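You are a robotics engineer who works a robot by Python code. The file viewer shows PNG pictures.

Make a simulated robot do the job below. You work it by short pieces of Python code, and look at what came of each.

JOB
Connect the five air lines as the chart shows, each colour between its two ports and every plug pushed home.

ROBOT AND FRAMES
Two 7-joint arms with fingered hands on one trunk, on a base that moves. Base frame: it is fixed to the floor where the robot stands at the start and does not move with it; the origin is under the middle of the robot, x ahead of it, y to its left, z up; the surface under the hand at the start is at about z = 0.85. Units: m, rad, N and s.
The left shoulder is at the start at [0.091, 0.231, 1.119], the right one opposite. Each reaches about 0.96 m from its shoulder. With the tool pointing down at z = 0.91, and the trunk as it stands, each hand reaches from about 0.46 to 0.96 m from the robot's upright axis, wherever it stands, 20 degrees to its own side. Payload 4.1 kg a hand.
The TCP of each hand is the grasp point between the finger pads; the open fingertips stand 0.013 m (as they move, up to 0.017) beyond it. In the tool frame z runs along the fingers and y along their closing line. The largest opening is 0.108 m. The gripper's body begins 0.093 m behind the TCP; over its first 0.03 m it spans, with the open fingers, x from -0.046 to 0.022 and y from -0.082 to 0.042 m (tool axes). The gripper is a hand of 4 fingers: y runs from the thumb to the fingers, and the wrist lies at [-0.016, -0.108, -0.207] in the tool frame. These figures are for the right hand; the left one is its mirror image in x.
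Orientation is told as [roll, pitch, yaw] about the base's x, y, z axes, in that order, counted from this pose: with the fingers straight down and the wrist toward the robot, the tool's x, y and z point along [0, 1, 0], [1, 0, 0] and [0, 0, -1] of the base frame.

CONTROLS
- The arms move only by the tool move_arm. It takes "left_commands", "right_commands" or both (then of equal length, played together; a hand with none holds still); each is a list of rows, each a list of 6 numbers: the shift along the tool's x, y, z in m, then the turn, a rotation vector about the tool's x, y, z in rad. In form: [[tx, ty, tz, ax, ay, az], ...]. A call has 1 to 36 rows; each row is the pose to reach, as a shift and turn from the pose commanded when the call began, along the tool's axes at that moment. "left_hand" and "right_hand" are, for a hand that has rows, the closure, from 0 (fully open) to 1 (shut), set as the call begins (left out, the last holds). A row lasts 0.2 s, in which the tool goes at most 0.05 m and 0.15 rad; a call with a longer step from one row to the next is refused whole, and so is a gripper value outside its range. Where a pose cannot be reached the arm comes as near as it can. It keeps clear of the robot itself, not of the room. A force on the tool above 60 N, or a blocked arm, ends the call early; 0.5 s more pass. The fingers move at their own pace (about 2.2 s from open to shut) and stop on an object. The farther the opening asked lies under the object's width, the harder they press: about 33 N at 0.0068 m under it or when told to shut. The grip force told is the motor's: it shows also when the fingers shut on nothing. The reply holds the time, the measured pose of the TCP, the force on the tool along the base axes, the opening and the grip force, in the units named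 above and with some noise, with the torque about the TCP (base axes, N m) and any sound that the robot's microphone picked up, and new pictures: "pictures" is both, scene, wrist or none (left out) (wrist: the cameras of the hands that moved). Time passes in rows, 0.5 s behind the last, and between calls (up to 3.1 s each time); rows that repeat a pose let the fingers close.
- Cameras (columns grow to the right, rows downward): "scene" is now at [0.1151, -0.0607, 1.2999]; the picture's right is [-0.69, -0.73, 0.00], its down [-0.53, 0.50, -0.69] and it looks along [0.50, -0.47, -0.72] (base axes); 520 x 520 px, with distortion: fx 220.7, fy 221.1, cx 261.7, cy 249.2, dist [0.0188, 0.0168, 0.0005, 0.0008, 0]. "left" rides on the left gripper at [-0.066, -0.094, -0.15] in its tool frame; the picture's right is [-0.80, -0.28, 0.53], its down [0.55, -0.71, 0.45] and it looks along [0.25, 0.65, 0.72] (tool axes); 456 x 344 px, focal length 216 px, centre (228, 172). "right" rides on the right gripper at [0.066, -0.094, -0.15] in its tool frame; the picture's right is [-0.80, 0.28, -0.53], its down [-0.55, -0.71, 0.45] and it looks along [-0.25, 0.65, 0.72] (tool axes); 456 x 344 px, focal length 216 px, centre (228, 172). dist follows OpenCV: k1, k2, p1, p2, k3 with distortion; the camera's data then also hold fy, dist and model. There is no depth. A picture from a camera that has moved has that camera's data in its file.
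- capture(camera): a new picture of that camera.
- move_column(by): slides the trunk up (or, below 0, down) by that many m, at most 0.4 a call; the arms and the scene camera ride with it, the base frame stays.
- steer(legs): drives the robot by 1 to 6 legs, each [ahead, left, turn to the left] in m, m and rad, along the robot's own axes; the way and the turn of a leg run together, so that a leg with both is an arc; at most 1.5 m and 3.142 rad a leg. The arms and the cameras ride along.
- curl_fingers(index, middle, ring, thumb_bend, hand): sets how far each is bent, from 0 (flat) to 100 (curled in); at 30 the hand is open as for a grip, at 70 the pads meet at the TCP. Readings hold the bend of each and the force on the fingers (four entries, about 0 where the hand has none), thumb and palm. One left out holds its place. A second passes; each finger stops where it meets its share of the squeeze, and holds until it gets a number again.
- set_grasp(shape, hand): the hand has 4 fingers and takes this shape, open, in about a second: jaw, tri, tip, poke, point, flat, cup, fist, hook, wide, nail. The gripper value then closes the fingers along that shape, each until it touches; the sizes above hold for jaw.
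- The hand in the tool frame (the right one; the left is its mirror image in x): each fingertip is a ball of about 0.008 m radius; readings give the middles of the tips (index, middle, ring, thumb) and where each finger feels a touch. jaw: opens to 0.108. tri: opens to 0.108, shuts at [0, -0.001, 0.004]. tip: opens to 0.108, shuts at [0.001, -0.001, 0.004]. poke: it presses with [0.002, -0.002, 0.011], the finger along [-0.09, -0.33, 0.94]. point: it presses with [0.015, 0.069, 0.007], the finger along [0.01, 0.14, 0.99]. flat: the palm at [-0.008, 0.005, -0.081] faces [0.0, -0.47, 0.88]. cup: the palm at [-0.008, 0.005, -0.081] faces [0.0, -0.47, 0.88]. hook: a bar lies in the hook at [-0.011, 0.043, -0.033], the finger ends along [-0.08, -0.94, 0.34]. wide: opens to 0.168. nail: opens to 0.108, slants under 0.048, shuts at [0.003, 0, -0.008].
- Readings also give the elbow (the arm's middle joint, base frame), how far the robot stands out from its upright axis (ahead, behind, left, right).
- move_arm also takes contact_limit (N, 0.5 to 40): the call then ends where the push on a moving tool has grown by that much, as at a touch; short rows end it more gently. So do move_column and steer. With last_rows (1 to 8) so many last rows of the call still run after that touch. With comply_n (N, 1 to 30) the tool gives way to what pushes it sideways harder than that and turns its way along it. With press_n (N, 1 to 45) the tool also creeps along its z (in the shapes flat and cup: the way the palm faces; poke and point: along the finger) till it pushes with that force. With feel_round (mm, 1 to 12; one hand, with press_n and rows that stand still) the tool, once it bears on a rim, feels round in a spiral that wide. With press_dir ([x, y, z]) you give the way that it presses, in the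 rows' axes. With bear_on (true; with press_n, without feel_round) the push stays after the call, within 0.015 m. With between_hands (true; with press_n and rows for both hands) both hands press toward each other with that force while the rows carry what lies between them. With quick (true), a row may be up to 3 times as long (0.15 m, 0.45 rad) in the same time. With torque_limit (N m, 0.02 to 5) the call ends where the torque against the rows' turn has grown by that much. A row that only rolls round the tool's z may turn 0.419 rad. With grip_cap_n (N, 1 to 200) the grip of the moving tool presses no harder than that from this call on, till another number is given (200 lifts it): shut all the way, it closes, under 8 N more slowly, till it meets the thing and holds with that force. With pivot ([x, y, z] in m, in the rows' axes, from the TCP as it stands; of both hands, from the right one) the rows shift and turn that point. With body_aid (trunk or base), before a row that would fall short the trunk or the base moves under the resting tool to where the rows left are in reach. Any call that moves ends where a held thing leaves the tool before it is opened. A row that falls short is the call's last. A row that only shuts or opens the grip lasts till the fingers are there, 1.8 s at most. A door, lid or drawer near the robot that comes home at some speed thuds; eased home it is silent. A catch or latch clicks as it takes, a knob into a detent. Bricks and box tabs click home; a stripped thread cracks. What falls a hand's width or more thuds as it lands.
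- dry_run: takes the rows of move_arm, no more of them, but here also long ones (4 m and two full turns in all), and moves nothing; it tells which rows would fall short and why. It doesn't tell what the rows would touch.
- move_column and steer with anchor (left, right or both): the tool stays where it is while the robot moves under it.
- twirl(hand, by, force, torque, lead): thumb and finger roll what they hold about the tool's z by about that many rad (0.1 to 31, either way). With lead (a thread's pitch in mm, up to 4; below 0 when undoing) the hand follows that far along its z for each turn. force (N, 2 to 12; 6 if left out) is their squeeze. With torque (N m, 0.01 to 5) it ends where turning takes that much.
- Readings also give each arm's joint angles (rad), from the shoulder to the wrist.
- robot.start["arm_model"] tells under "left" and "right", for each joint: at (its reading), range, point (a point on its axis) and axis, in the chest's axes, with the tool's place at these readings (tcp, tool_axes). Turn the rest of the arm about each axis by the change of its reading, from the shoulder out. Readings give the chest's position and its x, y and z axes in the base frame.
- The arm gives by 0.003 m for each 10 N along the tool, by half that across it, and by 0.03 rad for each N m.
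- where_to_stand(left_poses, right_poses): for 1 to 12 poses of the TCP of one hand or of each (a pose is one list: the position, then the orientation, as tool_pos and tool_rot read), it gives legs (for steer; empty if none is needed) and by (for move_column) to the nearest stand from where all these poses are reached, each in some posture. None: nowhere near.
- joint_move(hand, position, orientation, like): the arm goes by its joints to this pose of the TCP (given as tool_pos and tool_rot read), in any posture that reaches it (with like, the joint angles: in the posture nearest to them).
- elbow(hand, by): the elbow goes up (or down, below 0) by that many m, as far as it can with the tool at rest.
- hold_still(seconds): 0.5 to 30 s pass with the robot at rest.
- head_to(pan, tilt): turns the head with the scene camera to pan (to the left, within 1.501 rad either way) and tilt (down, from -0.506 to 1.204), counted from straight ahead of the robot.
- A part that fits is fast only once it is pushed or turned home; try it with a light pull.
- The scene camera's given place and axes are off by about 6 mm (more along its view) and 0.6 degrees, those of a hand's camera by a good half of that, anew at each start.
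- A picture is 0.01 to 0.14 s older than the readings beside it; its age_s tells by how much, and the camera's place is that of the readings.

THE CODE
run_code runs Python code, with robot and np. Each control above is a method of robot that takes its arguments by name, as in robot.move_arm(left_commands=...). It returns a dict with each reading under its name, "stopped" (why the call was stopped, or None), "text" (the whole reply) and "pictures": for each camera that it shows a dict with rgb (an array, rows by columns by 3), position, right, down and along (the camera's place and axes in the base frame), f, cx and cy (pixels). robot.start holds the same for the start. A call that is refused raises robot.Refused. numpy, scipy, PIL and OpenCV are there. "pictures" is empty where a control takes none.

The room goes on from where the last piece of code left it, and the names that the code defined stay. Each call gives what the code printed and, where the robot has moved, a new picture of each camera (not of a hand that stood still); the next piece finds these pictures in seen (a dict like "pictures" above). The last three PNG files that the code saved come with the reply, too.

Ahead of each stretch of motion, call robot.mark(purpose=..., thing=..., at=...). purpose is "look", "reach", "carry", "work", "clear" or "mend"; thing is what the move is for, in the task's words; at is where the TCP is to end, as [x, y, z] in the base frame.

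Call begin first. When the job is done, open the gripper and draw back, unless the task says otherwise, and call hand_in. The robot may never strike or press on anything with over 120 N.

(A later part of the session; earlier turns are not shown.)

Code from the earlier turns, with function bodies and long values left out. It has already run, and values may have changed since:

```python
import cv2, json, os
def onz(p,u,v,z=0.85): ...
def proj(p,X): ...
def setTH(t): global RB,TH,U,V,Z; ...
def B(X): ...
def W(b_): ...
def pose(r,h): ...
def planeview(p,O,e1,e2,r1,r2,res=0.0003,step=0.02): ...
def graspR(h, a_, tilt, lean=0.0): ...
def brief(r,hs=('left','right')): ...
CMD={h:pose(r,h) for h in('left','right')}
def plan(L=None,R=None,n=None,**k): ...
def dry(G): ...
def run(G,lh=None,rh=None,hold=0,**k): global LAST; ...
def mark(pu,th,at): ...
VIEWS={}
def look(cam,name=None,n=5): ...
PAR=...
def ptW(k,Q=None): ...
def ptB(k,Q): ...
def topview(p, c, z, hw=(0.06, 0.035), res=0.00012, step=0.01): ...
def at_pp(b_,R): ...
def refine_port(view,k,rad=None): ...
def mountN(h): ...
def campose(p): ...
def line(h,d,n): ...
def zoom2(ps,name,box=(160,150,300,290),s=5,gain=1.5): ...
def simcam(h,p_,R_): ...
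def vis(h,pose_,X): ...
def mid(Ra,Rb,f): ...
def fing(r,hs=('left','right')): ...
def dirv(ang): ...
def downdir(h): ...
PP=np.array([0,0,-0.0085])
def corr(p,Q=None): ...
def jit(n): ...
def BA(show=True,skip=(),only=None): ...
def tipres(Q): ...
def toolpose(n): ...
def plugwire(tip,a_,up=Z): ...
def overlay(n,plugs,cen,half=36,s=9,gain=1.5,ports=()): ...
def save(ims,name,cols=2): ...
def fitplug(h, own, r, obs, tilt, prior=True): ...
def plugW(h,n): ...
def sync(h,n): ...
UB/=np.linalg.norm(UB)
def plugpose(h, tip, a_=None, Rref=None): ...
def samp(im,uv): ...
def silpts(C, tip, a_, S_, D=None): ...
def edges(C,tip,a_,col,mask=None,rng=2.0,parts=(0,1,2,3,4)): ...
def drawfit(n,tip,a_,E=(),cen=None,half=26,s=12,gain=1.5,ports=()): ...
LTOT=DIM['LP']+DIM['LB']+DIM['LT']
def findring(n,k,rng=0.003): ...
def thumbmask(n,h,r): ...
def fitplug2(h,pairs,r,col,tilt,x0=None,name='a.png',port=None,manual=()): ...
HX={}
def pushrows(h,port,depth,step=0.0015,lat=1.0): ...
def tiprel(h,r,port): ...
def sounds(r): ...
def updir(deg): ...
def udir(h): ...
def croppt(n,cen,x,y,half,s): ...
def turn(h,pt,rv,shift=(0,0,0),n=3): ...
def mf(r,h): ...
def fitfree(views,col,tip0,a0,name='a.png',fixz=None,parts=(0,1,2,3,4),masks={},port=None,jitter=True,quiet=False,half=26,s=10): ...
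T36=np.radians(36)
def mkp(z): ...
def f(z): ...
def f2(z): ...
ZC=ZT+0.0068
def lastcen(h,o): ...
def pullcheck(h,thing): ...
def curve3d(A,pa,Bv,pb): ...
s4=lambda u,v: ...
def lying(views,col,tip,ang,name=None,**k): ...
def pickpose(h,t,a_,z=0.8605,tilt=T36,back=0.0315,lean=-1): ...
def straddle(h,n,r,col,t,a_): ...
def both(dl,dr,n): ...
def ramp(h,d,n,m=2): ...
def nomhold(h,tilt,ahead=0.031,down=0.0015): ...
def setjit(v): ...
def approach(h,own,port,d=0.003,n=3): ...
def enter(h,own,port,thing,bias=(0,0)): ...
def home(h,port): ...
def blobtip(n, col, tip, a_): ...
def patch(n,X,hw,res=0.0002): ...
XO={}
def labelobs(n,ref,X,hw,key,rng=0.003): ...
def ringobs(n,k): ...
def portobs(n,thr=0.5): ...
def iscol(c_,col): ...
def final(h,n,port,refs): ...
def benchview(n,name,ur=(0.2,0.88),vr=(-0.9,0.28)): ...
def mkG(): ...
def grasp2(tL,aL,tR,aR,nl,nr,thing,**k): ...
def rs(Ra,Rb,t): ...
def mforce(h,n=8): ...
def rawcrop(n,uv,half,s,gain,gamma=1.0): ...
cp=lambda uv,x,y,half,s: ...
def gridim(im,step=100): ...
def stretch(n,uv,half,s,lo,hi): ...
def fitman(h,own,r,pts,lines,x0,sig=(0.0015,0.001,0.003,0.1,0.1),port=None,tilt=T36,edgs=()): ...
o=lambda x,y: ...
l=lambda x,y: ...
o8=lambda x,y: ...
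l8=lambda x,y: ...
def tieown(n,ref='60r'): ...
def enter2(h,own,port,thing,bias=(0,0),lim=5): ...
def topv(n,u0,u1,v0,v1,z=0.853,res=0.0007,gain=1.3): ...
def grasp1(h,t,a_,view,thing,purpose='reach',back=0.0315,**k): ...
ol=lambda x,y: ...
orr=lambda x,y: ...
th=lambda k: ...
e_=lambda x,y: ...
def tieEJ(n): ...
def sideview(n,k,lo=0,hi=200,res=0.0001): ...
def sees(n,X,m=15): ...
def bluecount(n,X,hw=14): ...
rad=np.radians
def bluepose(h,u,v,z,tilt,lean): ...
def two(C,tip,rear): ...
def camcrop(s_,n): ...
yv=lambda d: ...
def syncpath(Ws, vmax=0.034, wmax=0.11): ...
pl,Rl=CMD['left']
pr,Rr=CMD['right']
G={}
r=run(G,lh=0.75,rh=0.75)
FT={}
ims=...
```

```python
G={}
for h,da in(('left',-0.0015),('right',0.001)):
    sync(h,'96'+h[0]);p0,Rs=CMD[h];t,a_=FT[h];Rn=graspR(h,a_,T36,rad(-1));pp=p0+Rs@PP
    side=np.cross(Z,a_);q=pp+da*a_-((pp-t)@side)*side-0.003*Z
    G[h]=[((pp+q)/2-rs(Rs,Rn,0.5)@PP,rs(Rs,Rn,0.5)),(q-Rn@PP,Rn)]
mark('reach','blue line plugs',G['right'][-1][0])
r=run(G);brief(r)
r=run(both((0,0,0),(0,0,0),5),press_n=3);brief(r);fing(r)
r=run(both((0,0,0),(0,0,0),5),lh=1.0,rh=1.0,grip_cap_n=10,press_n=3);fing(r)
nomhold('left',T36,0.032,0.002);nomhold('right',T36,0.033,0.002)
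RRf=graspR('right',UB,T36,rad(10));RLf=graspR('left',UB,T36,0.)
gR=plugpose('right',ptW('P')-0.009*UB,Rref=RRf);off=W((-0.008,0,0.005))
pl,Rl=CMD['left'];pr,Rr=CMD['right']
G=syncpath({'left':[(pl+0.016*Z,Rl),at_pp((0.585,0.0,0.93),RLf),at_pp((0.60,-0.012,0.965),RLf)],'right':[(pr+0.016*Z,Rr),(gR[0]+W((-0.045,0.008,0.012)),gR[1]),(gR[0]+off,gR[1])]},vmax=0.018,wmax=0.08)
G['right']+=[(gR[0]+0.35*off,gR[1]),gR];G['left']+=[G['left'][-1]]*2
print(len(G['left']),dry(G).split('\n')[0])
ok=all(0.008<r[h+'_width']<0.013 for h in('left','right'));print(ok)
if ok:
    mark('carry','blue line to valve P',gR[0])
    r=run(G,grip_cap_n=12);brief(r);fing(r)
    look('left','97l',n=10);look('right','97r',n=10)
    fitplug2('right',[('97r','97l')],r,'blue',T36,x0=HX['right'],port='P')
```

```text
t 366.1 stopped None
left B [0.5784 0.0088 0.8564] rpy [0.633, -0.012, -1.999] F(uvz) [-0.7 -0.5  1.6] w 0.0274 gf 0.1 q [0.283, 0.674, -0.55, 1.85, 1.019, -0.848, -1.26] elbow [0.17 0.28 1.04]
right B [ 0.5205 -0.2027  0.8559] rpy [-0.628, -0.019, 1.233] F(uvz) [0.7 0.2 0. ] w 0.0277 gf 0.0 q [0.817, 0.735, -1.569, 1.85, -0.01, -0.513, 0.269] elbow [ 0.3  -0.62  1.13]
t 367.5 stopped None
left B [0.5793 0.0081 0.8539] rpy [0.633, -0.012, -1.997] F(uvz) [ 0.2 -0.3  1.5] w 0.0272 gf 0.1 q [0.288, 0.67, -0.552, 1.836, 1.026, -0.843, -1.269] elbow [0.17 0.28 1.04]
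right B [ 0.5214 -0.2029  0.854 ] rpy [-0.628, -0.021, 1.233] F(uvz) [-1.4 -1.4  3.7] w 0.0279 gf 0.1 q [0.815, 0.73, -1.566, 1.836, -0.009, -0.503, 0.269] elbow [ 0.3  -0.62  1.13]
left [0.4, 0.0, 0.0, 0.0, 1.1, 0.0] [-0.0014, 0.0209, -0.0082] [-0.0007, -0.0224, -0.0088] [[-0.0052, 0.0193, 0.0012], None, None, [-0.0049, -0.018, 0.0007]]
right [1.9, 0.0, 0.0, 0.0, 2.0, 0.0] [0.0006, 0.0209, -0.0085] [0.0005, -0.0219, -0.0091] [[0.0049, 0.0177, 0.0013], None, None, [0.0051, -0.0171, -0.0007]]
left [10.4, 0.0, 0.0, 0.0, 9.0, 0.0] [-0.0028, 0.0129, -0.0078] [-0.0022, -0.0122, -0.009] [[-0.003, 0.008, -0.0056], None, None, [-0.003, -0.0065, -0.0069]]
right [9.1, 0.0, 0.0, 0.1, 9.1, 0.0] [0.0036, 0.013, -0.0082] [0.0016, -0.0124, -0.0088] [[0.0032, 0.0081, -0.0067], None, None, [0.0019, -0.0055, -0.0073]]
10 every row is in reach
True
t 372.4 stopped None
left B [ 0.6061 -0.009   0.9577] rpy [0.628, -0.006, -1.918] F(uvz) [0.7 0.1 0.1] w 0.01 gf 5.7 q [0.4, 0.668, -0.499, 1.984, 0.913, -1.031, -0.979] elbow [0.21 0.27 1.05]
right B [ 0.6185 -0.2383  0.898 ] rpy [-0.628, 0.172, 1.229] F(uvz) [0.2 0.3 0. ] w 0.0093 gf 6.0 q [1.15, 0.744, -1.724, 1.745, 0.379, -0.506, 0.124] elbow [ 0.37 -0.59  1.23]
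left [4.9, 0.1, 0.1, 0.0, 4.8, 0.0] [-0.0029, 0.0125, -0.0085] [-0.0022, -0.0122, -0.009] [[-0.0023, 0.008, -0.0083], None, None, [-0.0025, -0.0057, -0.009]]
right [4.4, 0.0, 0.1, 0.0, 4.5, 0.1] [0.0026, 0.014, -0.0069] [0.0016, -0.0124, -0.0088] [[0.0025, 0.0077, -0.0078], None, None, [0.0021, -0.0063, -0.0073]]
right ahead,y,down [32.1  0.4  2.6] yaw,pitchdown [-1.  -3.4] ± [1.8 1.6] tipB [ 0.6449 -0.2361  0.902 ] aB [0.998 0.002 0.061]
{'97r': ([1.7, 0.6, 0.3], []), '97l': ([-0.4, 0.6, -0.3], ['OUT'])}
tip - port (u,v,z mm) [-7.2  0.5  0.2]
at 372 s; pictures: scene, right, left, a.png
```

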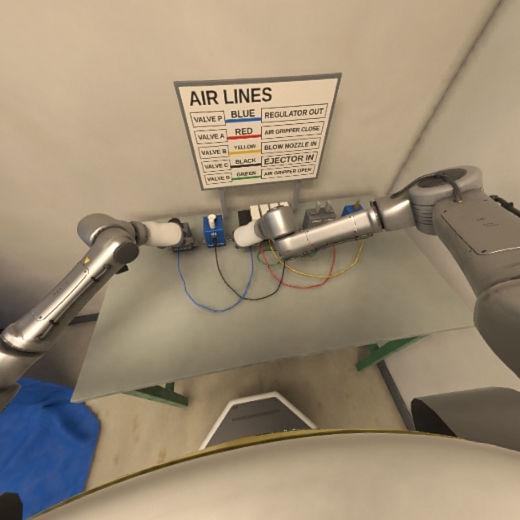

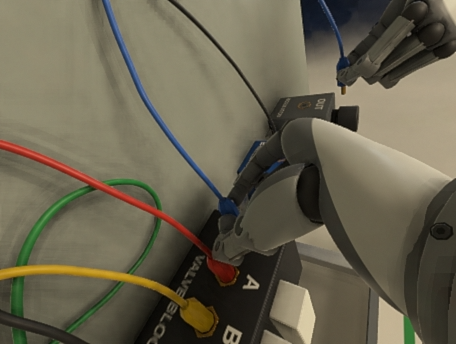

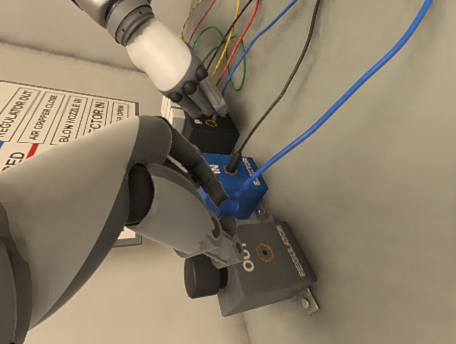

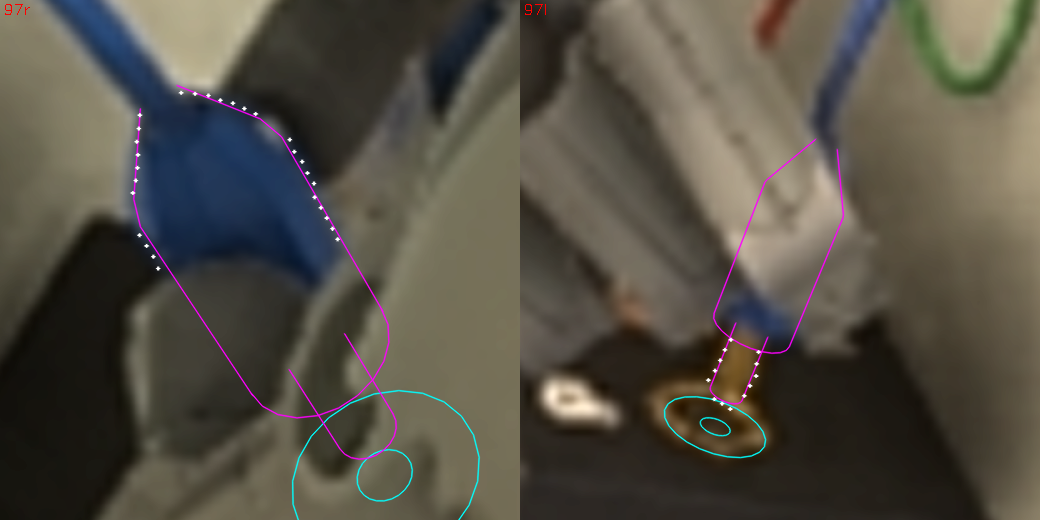

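```python
for k in('A','B'): print(k,findring('97r',k)[1:])
print(findring('97l','P')[1:])
uvP=np.round(proj(corr(VIEWS['97l']),ptW('P'))[0]+[1,-4])
ims=[gridim(stretch('97l',uvP,10,30,10,120)),np.clip(planeview(corr(VIEWS['97r']),ptW('A'),-V,-Z,(-0.03,0.06),(-0.045,0.045),res=0.00015,step=0.01)*2.0,0,255).astype(np.uint8)[:600,:600],
     np.clip(planeview(corr(VIEWS['74r']),ptW('D'),-V,-Z,(-0.03,0.06),(-0.045,0.045),res=0.00015,step=0.01)*2.0,0,255).astype(np.uint8)[:600,:600]]
save(ims,'a.png',3)
```

```text
A (0.06998485326766968, array([-0.4,  1. ]))
B (0.08443260937929153, array([-0.2,  1.2]))
(0.3094956874847412, array([-2.8,  0.2]))
at 372 s; pictures: a.png
```

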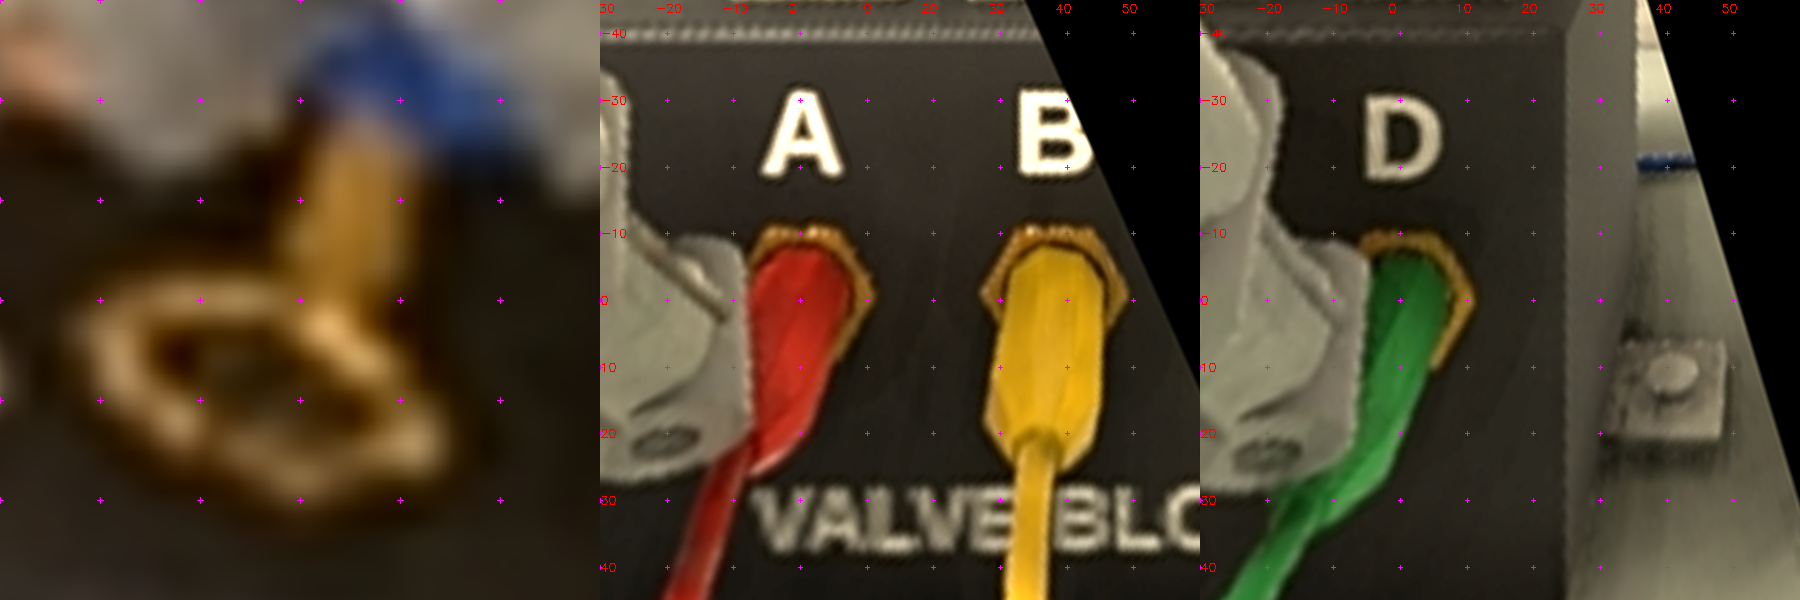

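```python
C=corr(VIEWS['97r'])
XO['97r']={'A':proj(C,ptW('A')+0.0002*V+0.0009*Z)[0],'B':proj(C,ptW('B')+0.0009*Z)[0]}
def shiftview(n,new,port,uv):
    # a copy of a view, moved in the picture so that the port lies where the model has it
    setjit(n);d=proj(corr(VIEWS[n]),ptW(port))[0]-uv
    VIEWS[new]=dict(VIEWS[n],name=new);VIEWS[new]['rgb']=cv2.warpAffine(VIEWS[n]['rgb'],np.float32([[1,0,d[0]],[0,1,d[1]]]),(456,344),flags=cv2.INTER_CUBIC)
    j=np.array([PAR[f'j{n}_{i}'] for i in range(3)]);VIEWS[new]['position']=VIEWS[n]['position']+j
    for i in range(3):PAR[f'j{new}_{i}']=0.
    XO[new]={port:proj(corr(VIEWS[new]),ptW(port))[0]};print('shift',d.round(2));return d
_po=portobs
def portobs(n,thr=0.5):
    if n.endswith('x'): return [(k,uv,1) for k,uv in XO.get(n,{}).items()]
    return _po(n,thr)
p_=lambda x,y:cp(uvP,x,y,10,30)
shiftview('97l','97x','P',p_(262,382))
fitplug2('right',[('97r','97x')],r,'blue',T36,x0=HX['right'],port='P',name='b.png')
mark('carry','blue line to valve P',plugpose('right',ptW('P')-0.0035*UB)[0])
r=approach('right','97r','P',d=0.0035,n=2)
look('left','98l',n=10);look('right','98r',n=10)
for n in('98l','98r'):VIEWS[n]['name']=n
XA=ptW('A')+0.0235*Z
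def tieA(n): labelobs(n,'97r',XA,(0.009,0.008),'lA');print(setjit(n),[round(PAR[f'j{n}_{i}']*1000,1) for i in range(3)])
tieA('98r');shiftview('98l','98x','P',p_(262,382))
fitplug2('right',[('97r','97x'),('98r','98x')],r,'blue',T36,x0=HX['right'],port='P',name=None)
t,a_=plugW('right','98r')
save([gridim(stretch('98l',uvP,10,30,10,120)),drawfit('98x',t,a_,half=15,s=20,gain=2.2,ports=['P'],cen=t-0.005*a_),drawfit('98r',t,a_,half=25,s=12,gain=2.2,ports=['P'])],'a.png',3)
```

```text
shift [0.67 0.85]
right ahead,y,down [30.5 -0.3  2.2] yaw,pitchdown [1.8 0.4] ± [1.8 1.6] tipB [ 0.6421 -0.2358  0.9   ] aB [ 0.999  0.04  -0.013]
{'97r': ([0.4, 0.4, 0.1], ['A', 'B']), '97x': ([0.0, -0.0, 0.0], ['P'])}
tip - port (u,v,z mm) [-10.    0.8  -1.8]
t 373.3 stopped None
right B [ 0.6238 -0.2386  0.8995] rpy [-0.642, 0.173, 1.186] F(uvz) [0.2 0.1 0.6] w 0.0093 gf 5.9 q [1.136, 0.731, -1.7, 1.733, 0.36, -0.546, 0.15] elbow [ 0.37 -0.59  1.23]
right [4.4, 0.1, 0.1, 0.0, 4.4, 0.0] [0.0026, 0.014, -0.0069] [0.0016, -0.0124, -0.0088] [[0.0033, 0.0084, -0.0076], None, None, [0.0017, -0.0059, -0.0077]]
98r lA 0.99 -1.4000000000000001 0.6000000000000001
['lA'] [np.float64(-0.0), np.float64(1.3), np.float64(-0.3)]
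shift [0.64 0.84]
right ahead,y,down [31.1  0.1  2.5] yaw,pitchdown [ 0.7 -1. ] ± [1.3 1. ] tipB [ 0.6501 -0.2368  0.9021] aB [ 0.999 -0.018  0.029]
{'97r': ([0.6, 0.4, -0.0], ['A', 'B']), '97x': ([0.0, -0.1, 0.2], ['P']), '98r': ([-0.5, 1.2, -0.4], ['lA']), '98x': ([0.1, -0.1, 0.3], ['P'])}
tip - port (u,v,z mm) [-2.  -0.2  0.3]
at 373 s; pictures: scene, right, b.png, a.png
```

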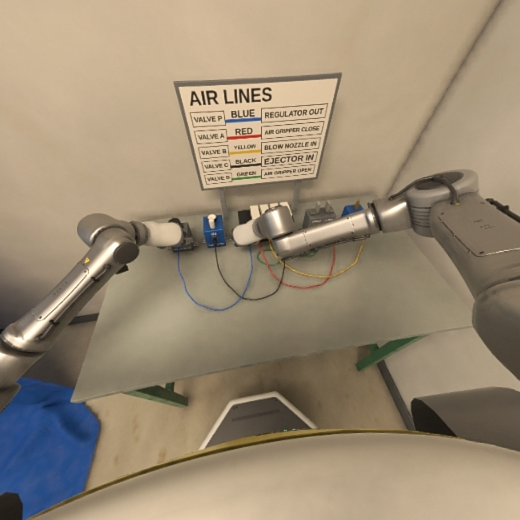

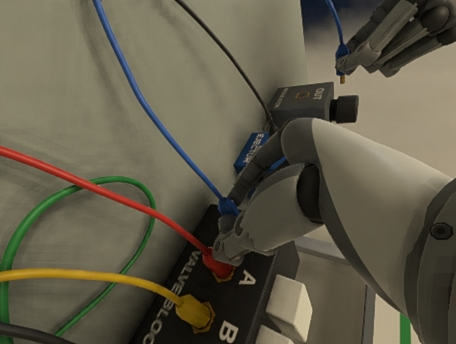

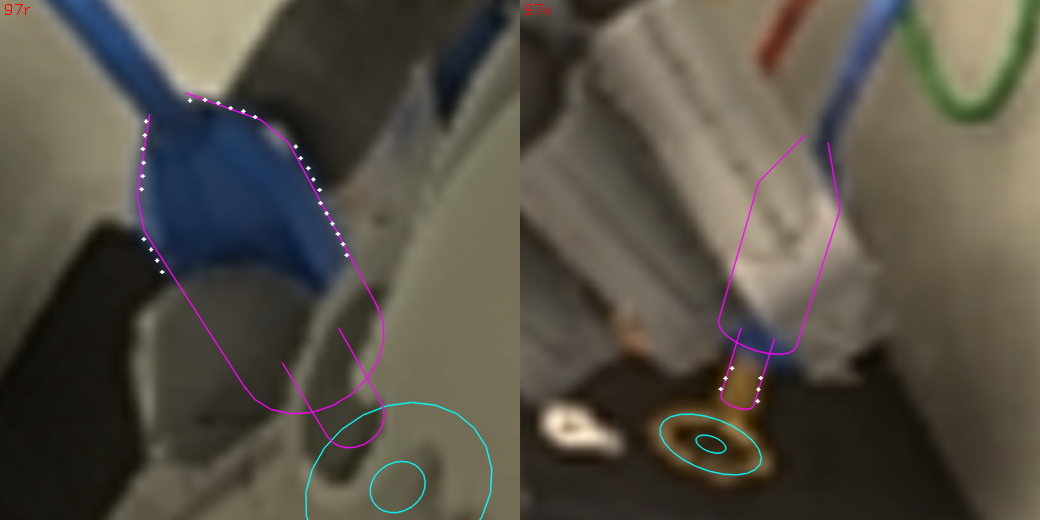

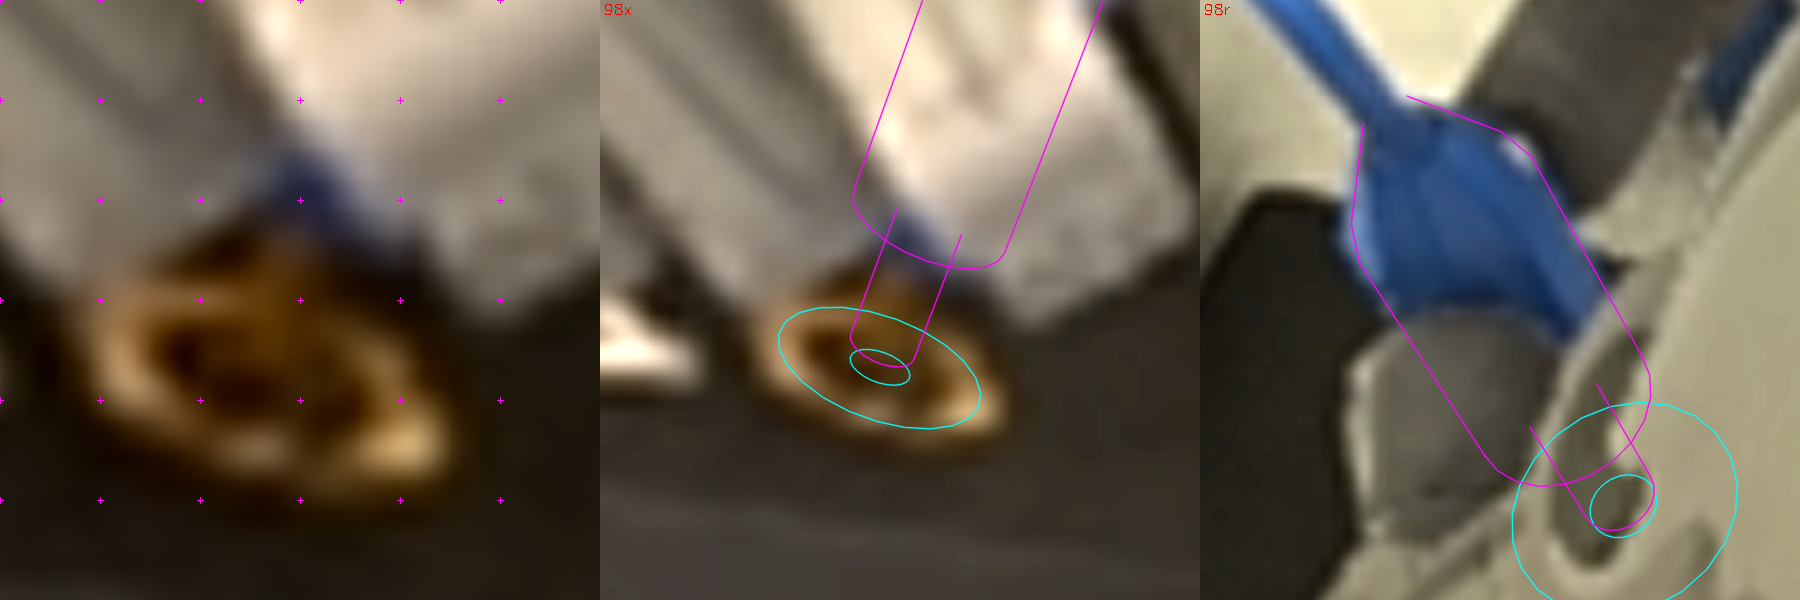

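```python
r,dep=enter2('right','98r','P','blue plug into valve P',bias=(0,0.0001),lim=4)
h='right'
if dep>0.003:
    mark('work','blue plug into valve P, press home',CMD[h][0]+0.01*UB)
    r=run(line(h,(0,0,0),11),rh=1.0,grip_cap_n=200,press_n=23,press_dir=udir(h));brief(r,[h]);fing(r,[h]);print(mf(r,h),tiprel(h,r,'P'),sounds(r),'torque',B(r['right_wrist_torque']).round(3))
    if sounds(r): r=pullcheck('right','blue plug in valve P');fing(r)
```

```text
correction [-0.   0.2 -0.2]
t 375.7 stopped stopped in row 10 (right hand): the force on the tool changed by as much as was asked; the commanded pose now lies on the row's line, as far along as the tool got
right B [ 0.6309 -0.238   0.8996] rpy [-0.644, 0.173, 1.186] F(uvz) [-0.1  0.4 -1.1] w 0.01 gf 9.1 q [1.143, 0.726, -1.703, 1.714, 0.372, -0.532, 0.141] elbow [ 0.37 -0.59  1.23]
right [8.5, 0.0, 0.0, 0.0, 8.0, 0.1] [0.0019, 0.0123, -0.0082] [0.0016, -0.0124, -0.0088] [[0.0018, 0.0074, -0.0083], None, None, [0.0019, -0.0055, -0.0096]]
depth mm 3.7 []
t 378.4 stopped None
right B [ 0.6436 -0.2366  0.8978] rpy [-0.65, 0.174, 1.193] F(uvz) [-25.3  -2.8   0.7] w 0.0107 gf 33.1 q [1.157, 0.703, -1.714, 1.656, 0.405, -0.487, 0.113] elbow [ 0.37 -0.58  1.23]
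right [28.0, 0.0, 8.3, 0.0, 33.3, 0.1] [0.004, 0.0112, -0.0095] [0.0004, -0.0126, -0.0087] [[0.0004, 0.0069, -0.0051], None, [-0.0351, 0.0166, -0.0323], [-0.0016, -0.0066, -0.0052]]
[-15.7  -1.7   0. ] [16.3  1.2 -0.6] ['heard: snap'] torque [-0.075 -0.379  0.19 ]
pull [9.8 1.2 0.7] [1.8 0.9 0.5] [] None [ 0.6413 -0.2379  0.8983]
left [4.8, 0.0, 0.0, 0.0, 4.9, 0.1] [-0.0029, 0.0125, -0.0085] [-0.0022, -0.0122, -0.009] [[-0.0024, 0.0084, -0.0083], None, None, [-0.0016, -0.0058, -0.0093]]
right [28.2, 0.0, 0.1, 0.0, 26.3, 0.1] [0.0028, 0.012, -0.0078] [0.0021, -0.0116, -0.0082] [[0.0014, 0.0081, -0.0058], None, None, [0.0001, -0.0065, -0.0063]]
at 380 s; pictures: scene, right
```

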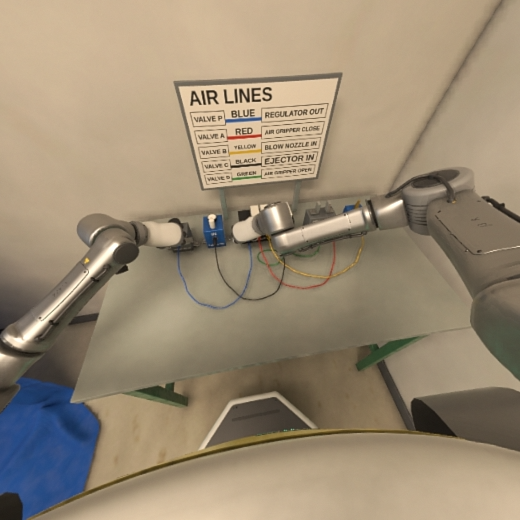

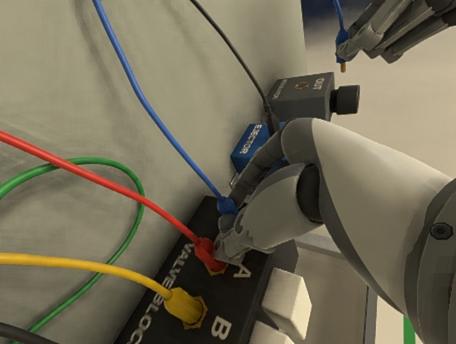

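```python
CMD['right']=pose(r,'right');p0,Rs=CMD['right']
mark('clear','blue plug at valve P',p0+W((-0.012,0,0.035)))
r=run({'right':[(p0+0.001*UB,Rs),(p0+0.001*UB+0.001*Z,Rs),(p0+0.002*Z,Rs)]},rh=0.84);brief(r,['right']);fing(r,['right']);print(sounds(r))
look('left','99l',n=8);VIEWS['99l']['name']='99l';print(setjit('99l'));sync('left','99l')
gL=plugpose('left',ptW('OUT')-0.009*UB,Rref=RLf)
p0,Rs=CMD['right']
GR=[(p0+W((-0.005,0,0.018)),Rs),(p0+W((-0.016,0,0.04)),Rs),at_pp((0.60,-0.22,0.965),graspR('right',UB,T36,0.))]
GL=[(gL[0]+W((-0.012,-0.005,0.025)),gL[1]),gL]
G=plan(L=GL,R=GR,n=8)
print(dry(G).split('\n')[0],B(gL[0]))
mark('carry','blue line to regulator OUT',gL[0])
r=run(G);brief(r);fing(r);print(sounds(r))
look('left','100l',n=10);look('right','100r',n=10)
for n in('100l','100r'):VIEWS[n]['name']=n
XO_=ptW('OUT')-0.037*Z+0.002*UB+0.016*V
def tieO(n): labelobs(n,'99l',XO_,(0.014,0.005),'lO',rng=0.004);print(setjit(n),[round(PAR[f'j{n}_{i}']*1000,1) for i in range(3)])
tieO('100l');print(setjit('100r'),findring('100r','OUT')[1:])
fitplug2('left',[('100l','100r')],r,'blue',T36,x0=HX['left'],port='OUT')
uvO=np.round(proj(corr(VIEWS['100r']),ptW('OUT'))[0]+[-1,-4])
save([gridim(stretch('100r',uvO,10,30,10,120))]+[np.clip(planeview(corr(VIEWS[v]),ptW('OUT')+0.002*UB,-V,-Z,(-0.045,0.045),(-0.035,0.055),res=0.00015,step=0.01)*1.8,0,255).astype(np.uint8)[:600,:600] for v in('99l','100l')],'b.png',3)
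```

```text
t 381.0 stopped None
right B [ 0.6379 -0.2382  0.8995] rpy [-0.643, 0.172, 1.185] F(uvz) [-0.1 -1.5  0.2] w 0.0184 gf 0.0 q [1.152, 0.719, -1.703, 1.695, 0.393, -0.518, 0.127] elbow [ 0.37 -0.59  1.23]
right [0.0, 0.0, 0.0, 0.0, 0.1, 0.1] [0.0018, 0.0172, -0.0073] [0.0017, -0.0157, -0.009] None
[]
['OUT']
every row is in reach [0.6168 0.0086 0.8984]
t 383.0 stopped None
left B [0.6162 0.0085 0.8994] rpy [0.627, 0.002, -1.917] F(uvz) [ 0.7 -0.4 -1. ] w 0.01 gf 5.4 q [0.374, 0.661, -0.529, 1.841, 0.953, -0.918, -1.112] elbow [0.2  0.27 1.05]
right B [ 0.6016 -0.2201  0.9588] rpy [-0.624, 0.001, 1.225] F(uvz) [-0.5  0.8  0.3] w 0.017 gf 0.0 q [1.117, 0.831, -1.602, 1.887, 0.358, -0.478, 0.182] elbow [ 0.35 -0.62  1.24]
left [4.8, 0.1, 0.0, 0.0, 4.8, 0.0] [-0.0029, 0.0125, -0.0085] [-0.0022, -0.0122, -0.009] [[-0.0017, 0.0083, -0.0076], None, None, [-0.0017, -0.0053, -0.0083]]
right [0.0, 0.1, 0.0, 0.0, 0.1, 0.1] [0.0016, 0.0152, -0.0068] [0.0009, -0.0169, -0.0089] None
[]
100l lO 0.95 -1.4000000000000001 -0.8
['lO'] [np.float64(1.0), np.float64(0.6), np.float64(0.2)]
[] (0.39085671305656433, array([-2.2, -1.6]))
left ahead,y,down [32.3  1.5  3.3] yaw,pitchdown [ 0.9 -2.1] ± [1.1 0.7] tipB [0.6415 0.0073 0.9017] aB [ 0.999 -0.015  0.033]
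{'100l': ([1.2, 0.6, -0.2], ['lO']), '100r': ([-0.0, 0.2, 0.9], [])}
tip - port (u,v,z mm) [-9.7 -0.6 -0. ]
at 383 s; pictures: scene, right, left, a.png, b.png
```

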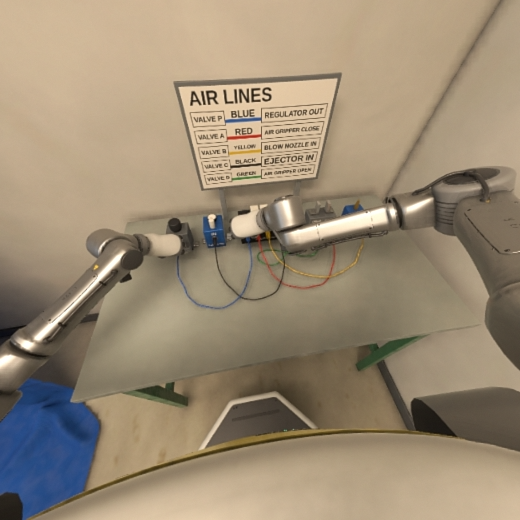

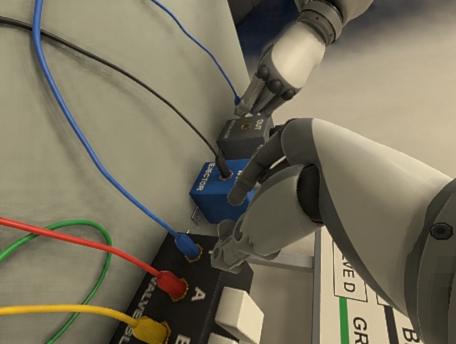

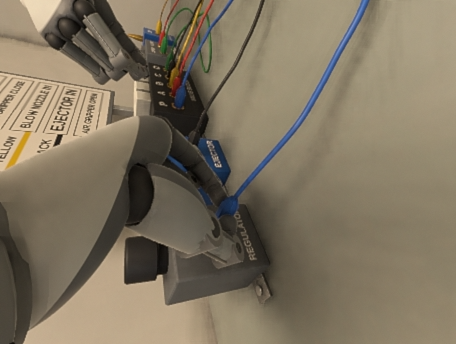

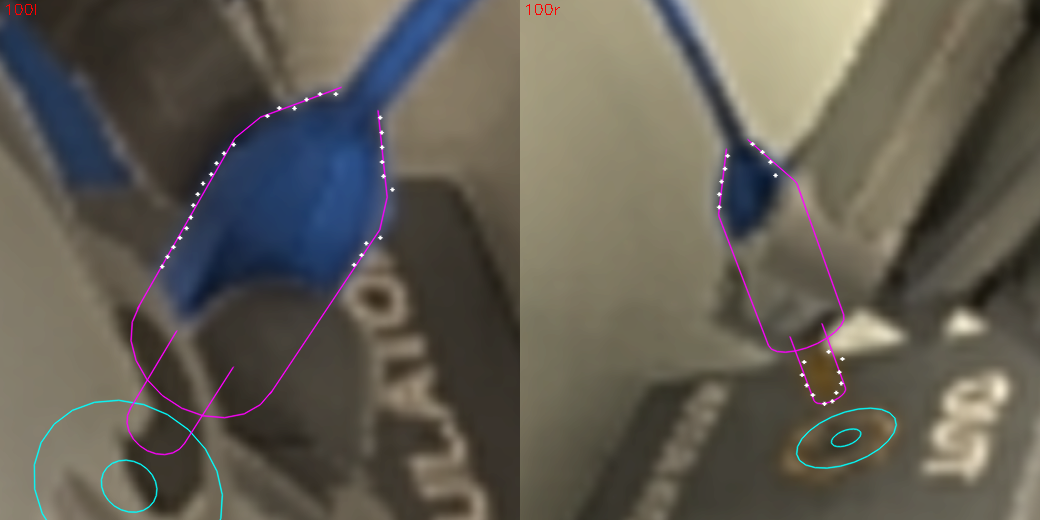

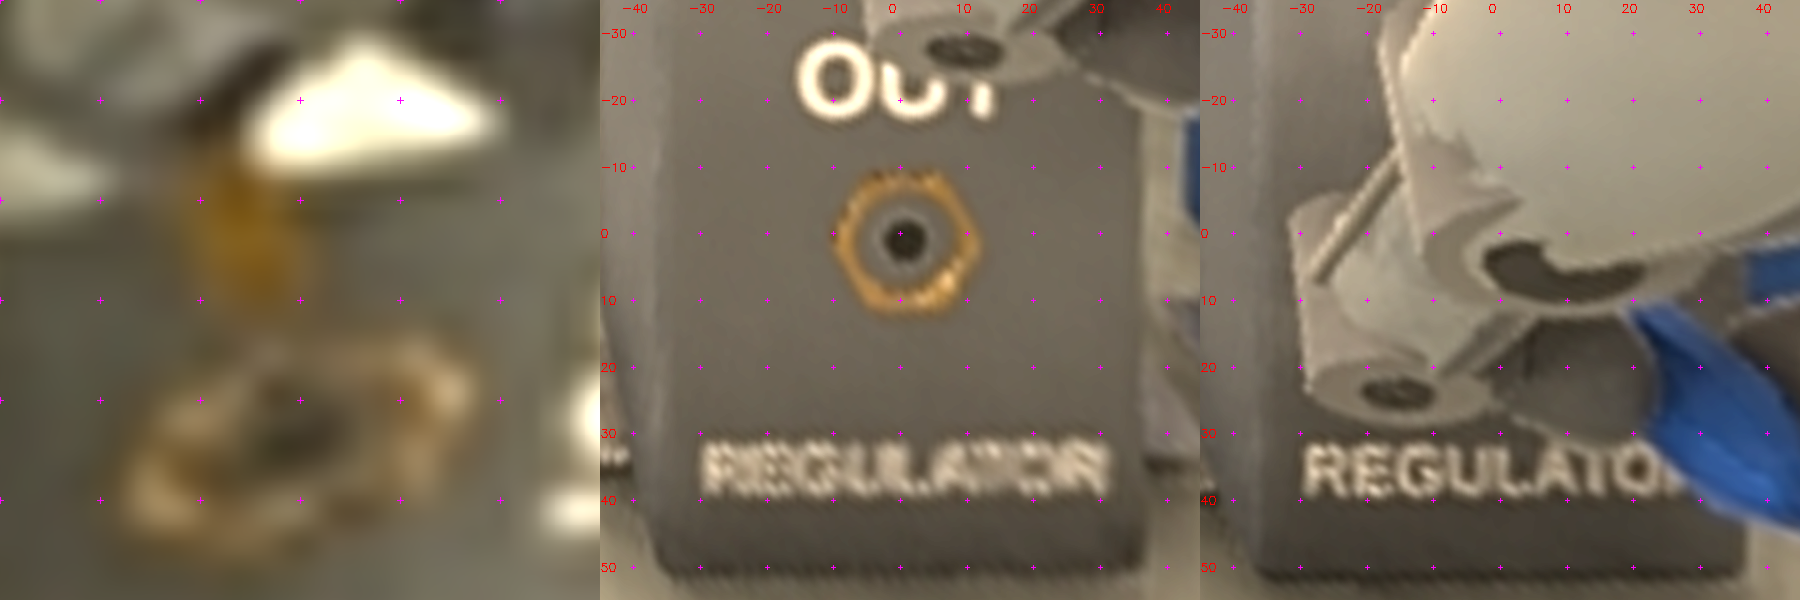

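```python
q_=lambda x,y:cp(uvO,x,y,10,30)
shiftview('100r','100x','OUT',q_(295,442))
fitplug2('left',[('100l','100x')],r,'blue',T36,x0=HX['left'],port='OUT',name=None)
mark('carry','blue line to regulator OUT',plugpose('left',ptW('OUT')-0.0035*UB)[0])
r=approach('left','100l','OUT',d=0.0035,n=2)
look('left','101l',n=10);look('right','101r',n=10)
for n in('101l','101r'):VIEWS[n]['name']=n
tieO('101l');shiftview('101r','101x','OUT',q_(295,442))
fitplug2('left',[('100l','100x'),('101l','101x')],r,'blue',T36,x0=HX['left'],port='OUT',name=None)
t,a_=plugW('left','101l')
save([gridim(stretch('101r',uvO,10,30,10,120)),drawfit('101x',t,a_,half=15,s=20,gain=2.2,ports=['OUT'],cen=t-0.005*a_),drawfit('101l',t,a_,half=25,s=12,gain=2.0,ports=['OUT'])],'a.png',3)
```

```text
shift [ 1.24 -0.77]
left ahead,y,down [31.4  0.6  2.5] yaw,pitchdown [ 0.4 -2.3] ± [1.1 0.7] tipB [0.6407 0.0086 0.9028] aB [ 0.999 -0.006  0.037]
{'100l': ([1.3, 0.7, 0.0], ['lO']), '100x': ([-0.2, -0.0, -0.1], ['OUT'])}
tip - port (u,v,z mm) [-10.5   0.6   1.1]
t 383.8 stopped None
left B [0.6234 0.0072 0.9004] rpy [0.593, -0.003, -1.911] F(uvz) [ 0.  -0.1  0.8] w 0.01 gf 5.4 q [0.405, 0.656, -0.531, 1.812, 0.983, -0.941, -1.1] elbow [0.21 0.27 1.05]
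left [4.8, 0.0, 0.1, 0.1, 4.8, 0.0] [-0.0029, 0.0125, -0.0085] [-0.0022, -0.0122, -0.009] [[-0.0023, 0.0084, -0.0082], None, None, [-0.0018, -0.006, -0.0093]]
101l lO 0.94 -0.8 0.4
['lO'] [np.float64(0.2), np.float64(0.7), np.float64(-0.3)]
shift [ 1.18 -0.65]
left ahead,y,down [31.   0.4  2.4] yaw,pitchdown [ 0.7 -2.5] ± [0.8 0.6] tipB [0.6475 0.0072 0.9023] aB [ 1.    -0.004  0.008]
{'100l': ([1.5, 0.6, -0.1], ['lO']), '100x': ([-0.3, 0.0, -0.1], ['OUT']), '101l': ([-0.1, 0.8, -0.1], ['lO']), '101x': ([-0.1, -0.1, -0.2], ['OUT'])}
tip - port (u,v,z mm) [-3.7 -0.7  0.5]
at 384 s; pictures: scene, left, a.png
```

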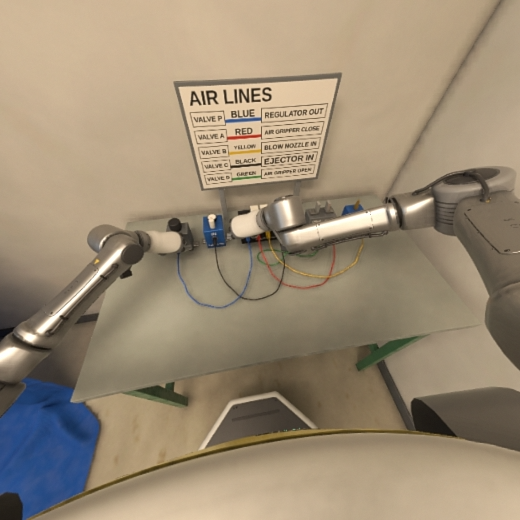

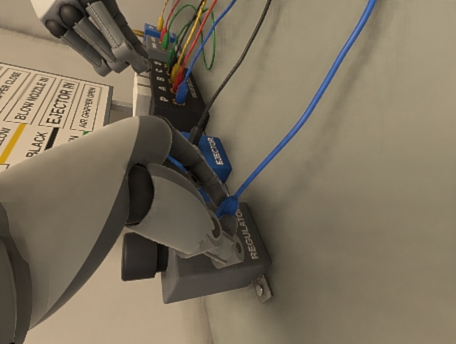

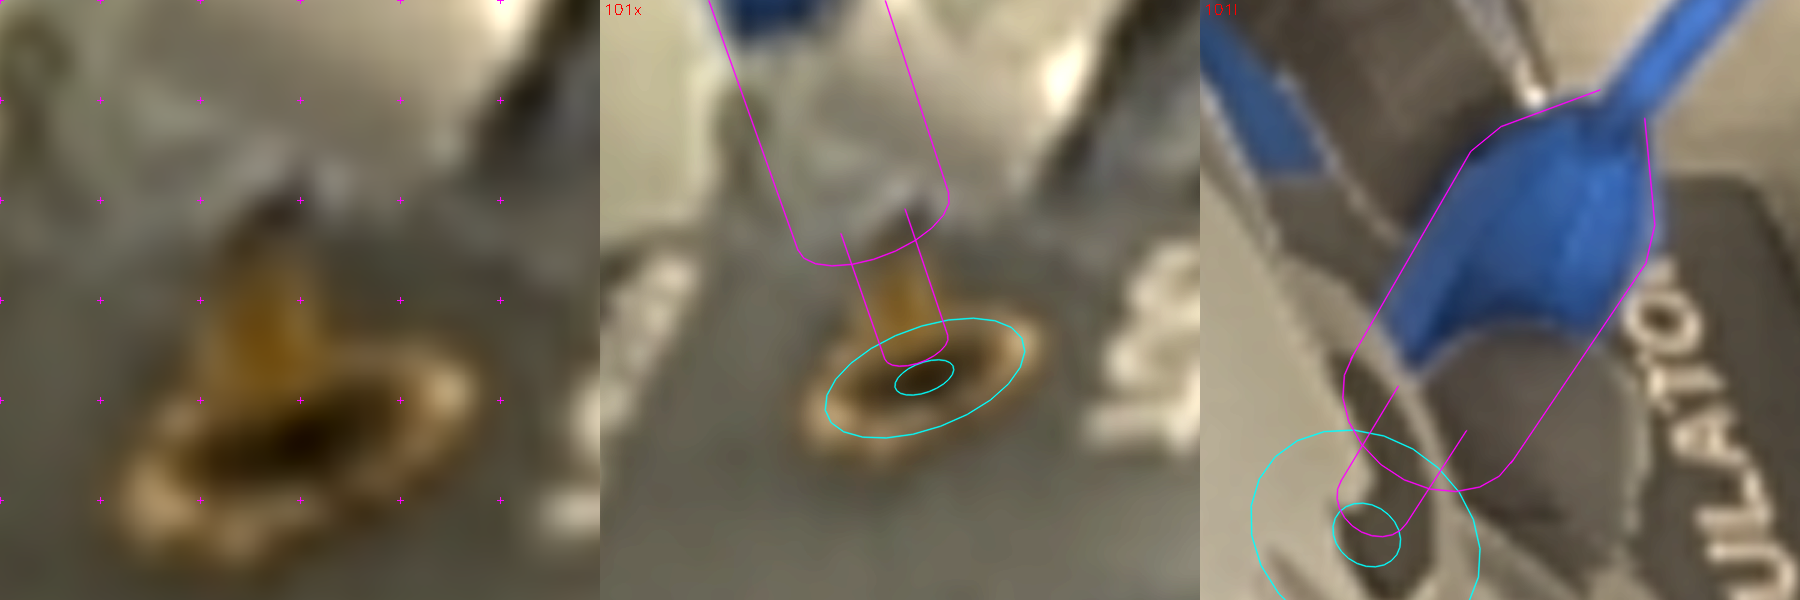

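```python
h='left'
r,dep=enter2(h,'101l','OUT','blue plug into regulator OUT',bias=(0,0.0002),lim=4)
if dep>0.003:
    mark('work','blue plug into regulator OUT, press home',CMD[h][0]+0.01*UB)
    r=run(line(h,(0,0,0),11),lh=1.0,grip_cap_n=200,press_n=22,press_dir=udir(h));brief(r,[h]);fing(r,[h]);print(mf(r,h),tiprel(h,r,'OUT'),sounds(r))
    if sounds(r): r=pullcheck(h,'blue plug in regulator OUT');fing(r,[h])
```

```text
correction [-0.   0.7 -0.3]
t 386.4 stopped stopped in row 11 (left hand): the force on the tool changed by as much as was asked; the commanded pose now lies on the row's line, as far along as the tool got
left B [0.6319 0.0088 0.8985] rpy [0.594, -0.003, -1.912] F(uvz) [-1.2 -0.9 -1.4] w 0.0099 gf 9.0 q [0.422, 0.654, -0.534, 1.784, 0.998, -0.935, -1.114] elbow [0.21 0.26 1.05]
left [8.1, 0.0, 0.0, 0.0, 7.6, 0.0] [-0.0023, 0.0132, -0.0081] [-0.0022, -0.0122, -0.009] [[-0.0018, 0.0077, -0.0075], None, None, [-0.0018, -0.0067, -0.0081]]
depth mm 4.6 []
t 389.1 stopped None
left B [0.6429 0.0096 0.8984] rpy [0.591, -0.003, -1.913] F(uvz) [-19.6   0.1  -1. ] w 0.0112 gf 32.9 q [0.456, 0.644, -0.539, 1.731, 1.025, -0.929, -1.14] elbow [0.23 0.26 1.06]
left [31.3, 0.1, 2.5, 0.1, 31.7, 0.1] [-0.0028, 0.0134, -0.008] [-0.0023, -0.0117, -0.0098] [[-0.0003, 0.0079, -0.0048], None, [0.0314, 0.0192, -0.0311], [0.0023, -0.0056, -0.0054]]
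[-13.6   0.6  -0.5] [15.6  0.8  0.3] ['heard: snap']
pull [ 5.  -0.9  0. ] [ 2.1 -0.4 -0.6] [] None [0.641  0.0078 0.899 ]
left [27.5, 0.1, 0.1, 0.0, 26.6, 0.0] [-0.0028, 0.0134, -0.008] [-0.0021, -0.0119, -0.0086] [[-0.001, 0.0082, -0.0051], None, None, [0.0002, -0.0056, -0.0047]]
at 391 s; pictures: scene, left
```

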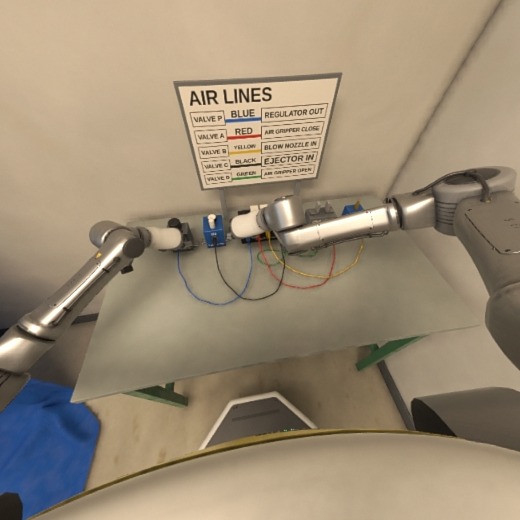

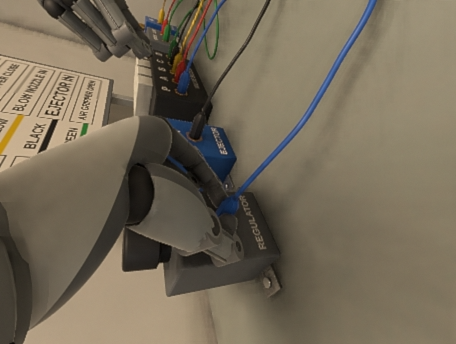

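```python
CMD['left']=pose(r,'left');p0,Rs=CMD['left']
EL=at_pp((0.45,0.06,1.05),graspR('left',yv(25),rad(30),0.));ER=at_pp((0.45,-0.52,1.05),graspR('right',yv(-30),rad(30),0.))
mark('clear','blue plug at regulator OUT',EL[0])
r=run({'left':[(p0,Rs),(p0+0.001*Z,Rs),(p0+W((-0.004,0,0.008)),Rs),(p0+W((-0.012,0,0.025)),Rs),(p0+W((-0.03,0,0.05)),Rs)]},lh=0.78);brief(r,['left']);fing(r,['left']);print(sounds(r))
G=plan(L=[at_pp((0.54,0.03,1.0),rs(Rs,EL[1],0.3)),EL],R=[at_pp((0.54,-0.28,1.01),rs(CMD['right'][1],ER[1],0.3)),ER],vmax=0.035)
print(len(G['left']),dry(G).split('\n')[0])
mark('clear','both hands, away from the air lines',ER[0])
r=run(G,lh=0.0,rh=0.0);brief(r);print(sounds(r))
look('left','102l',n=12);look('right','102r',n=12);look('scene','102s',n=12)
for n in('102l','102r','102s'):VIEWS[n]['name']=n
ks=['OUT','EJ','P','A','B','C','D','OPEN','CLOSE','NOZ']
save([cv2.resize(VIEWS[n]['rgb'],None,fx=2,fy=2,interpolation=cv2.INTER_CUBIC) for n in('102l','102r')],'a.png',2)
save([rawcrop('102s',(265,190),120,5,1.15)],'b.png',1)
```

```text
t 393.3 stopped None
left B [0.6073 0.0091 0.9508] rpy [0.596, -0.003, -1.91] F(uvz) [-1.1 -0.4  0.5] w 0.0241 gf 0.0 q [0.41, 0.716, -0.506, 1.95, 0.979, -1.012, -0.991] elbow [0.21 0.29 1.07]
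left [0.1, 0.1, 0.0, 0.1, 0.1, 0.0] [-0.0018, 0.0198, -0.0079] [-0.0003, -0.0195, -0.0085] None
[]
11 every row is in reach
t 398.0 stopped None
left B [0.4511 0.0611 1.0431] rpy [0.521, 0.004, -1.483] F(uvz) [ 0.4 -0.5  0. ] w 0.1036 gf 0.2 q [0.997, 1.504, -1.625, 2.517, 0.117, -0.723, 0.641] elbow [0.19 0.41 1.35]
right B [ 0.4506 -0.5217  1.0426] rpy [-0.526, 0.002, 0.702] F(uvz) [ 0.2 -0.8 -0.2] w 0.1039 gf 0.0 q [0.747, 1.698, -1.395, 2.421, 0.157, -0.48, 0.567] elbow [ 0.1  -0.79  1.37]
[]
at 398 s; pictures: scene, right, left, a.png, b.png
```

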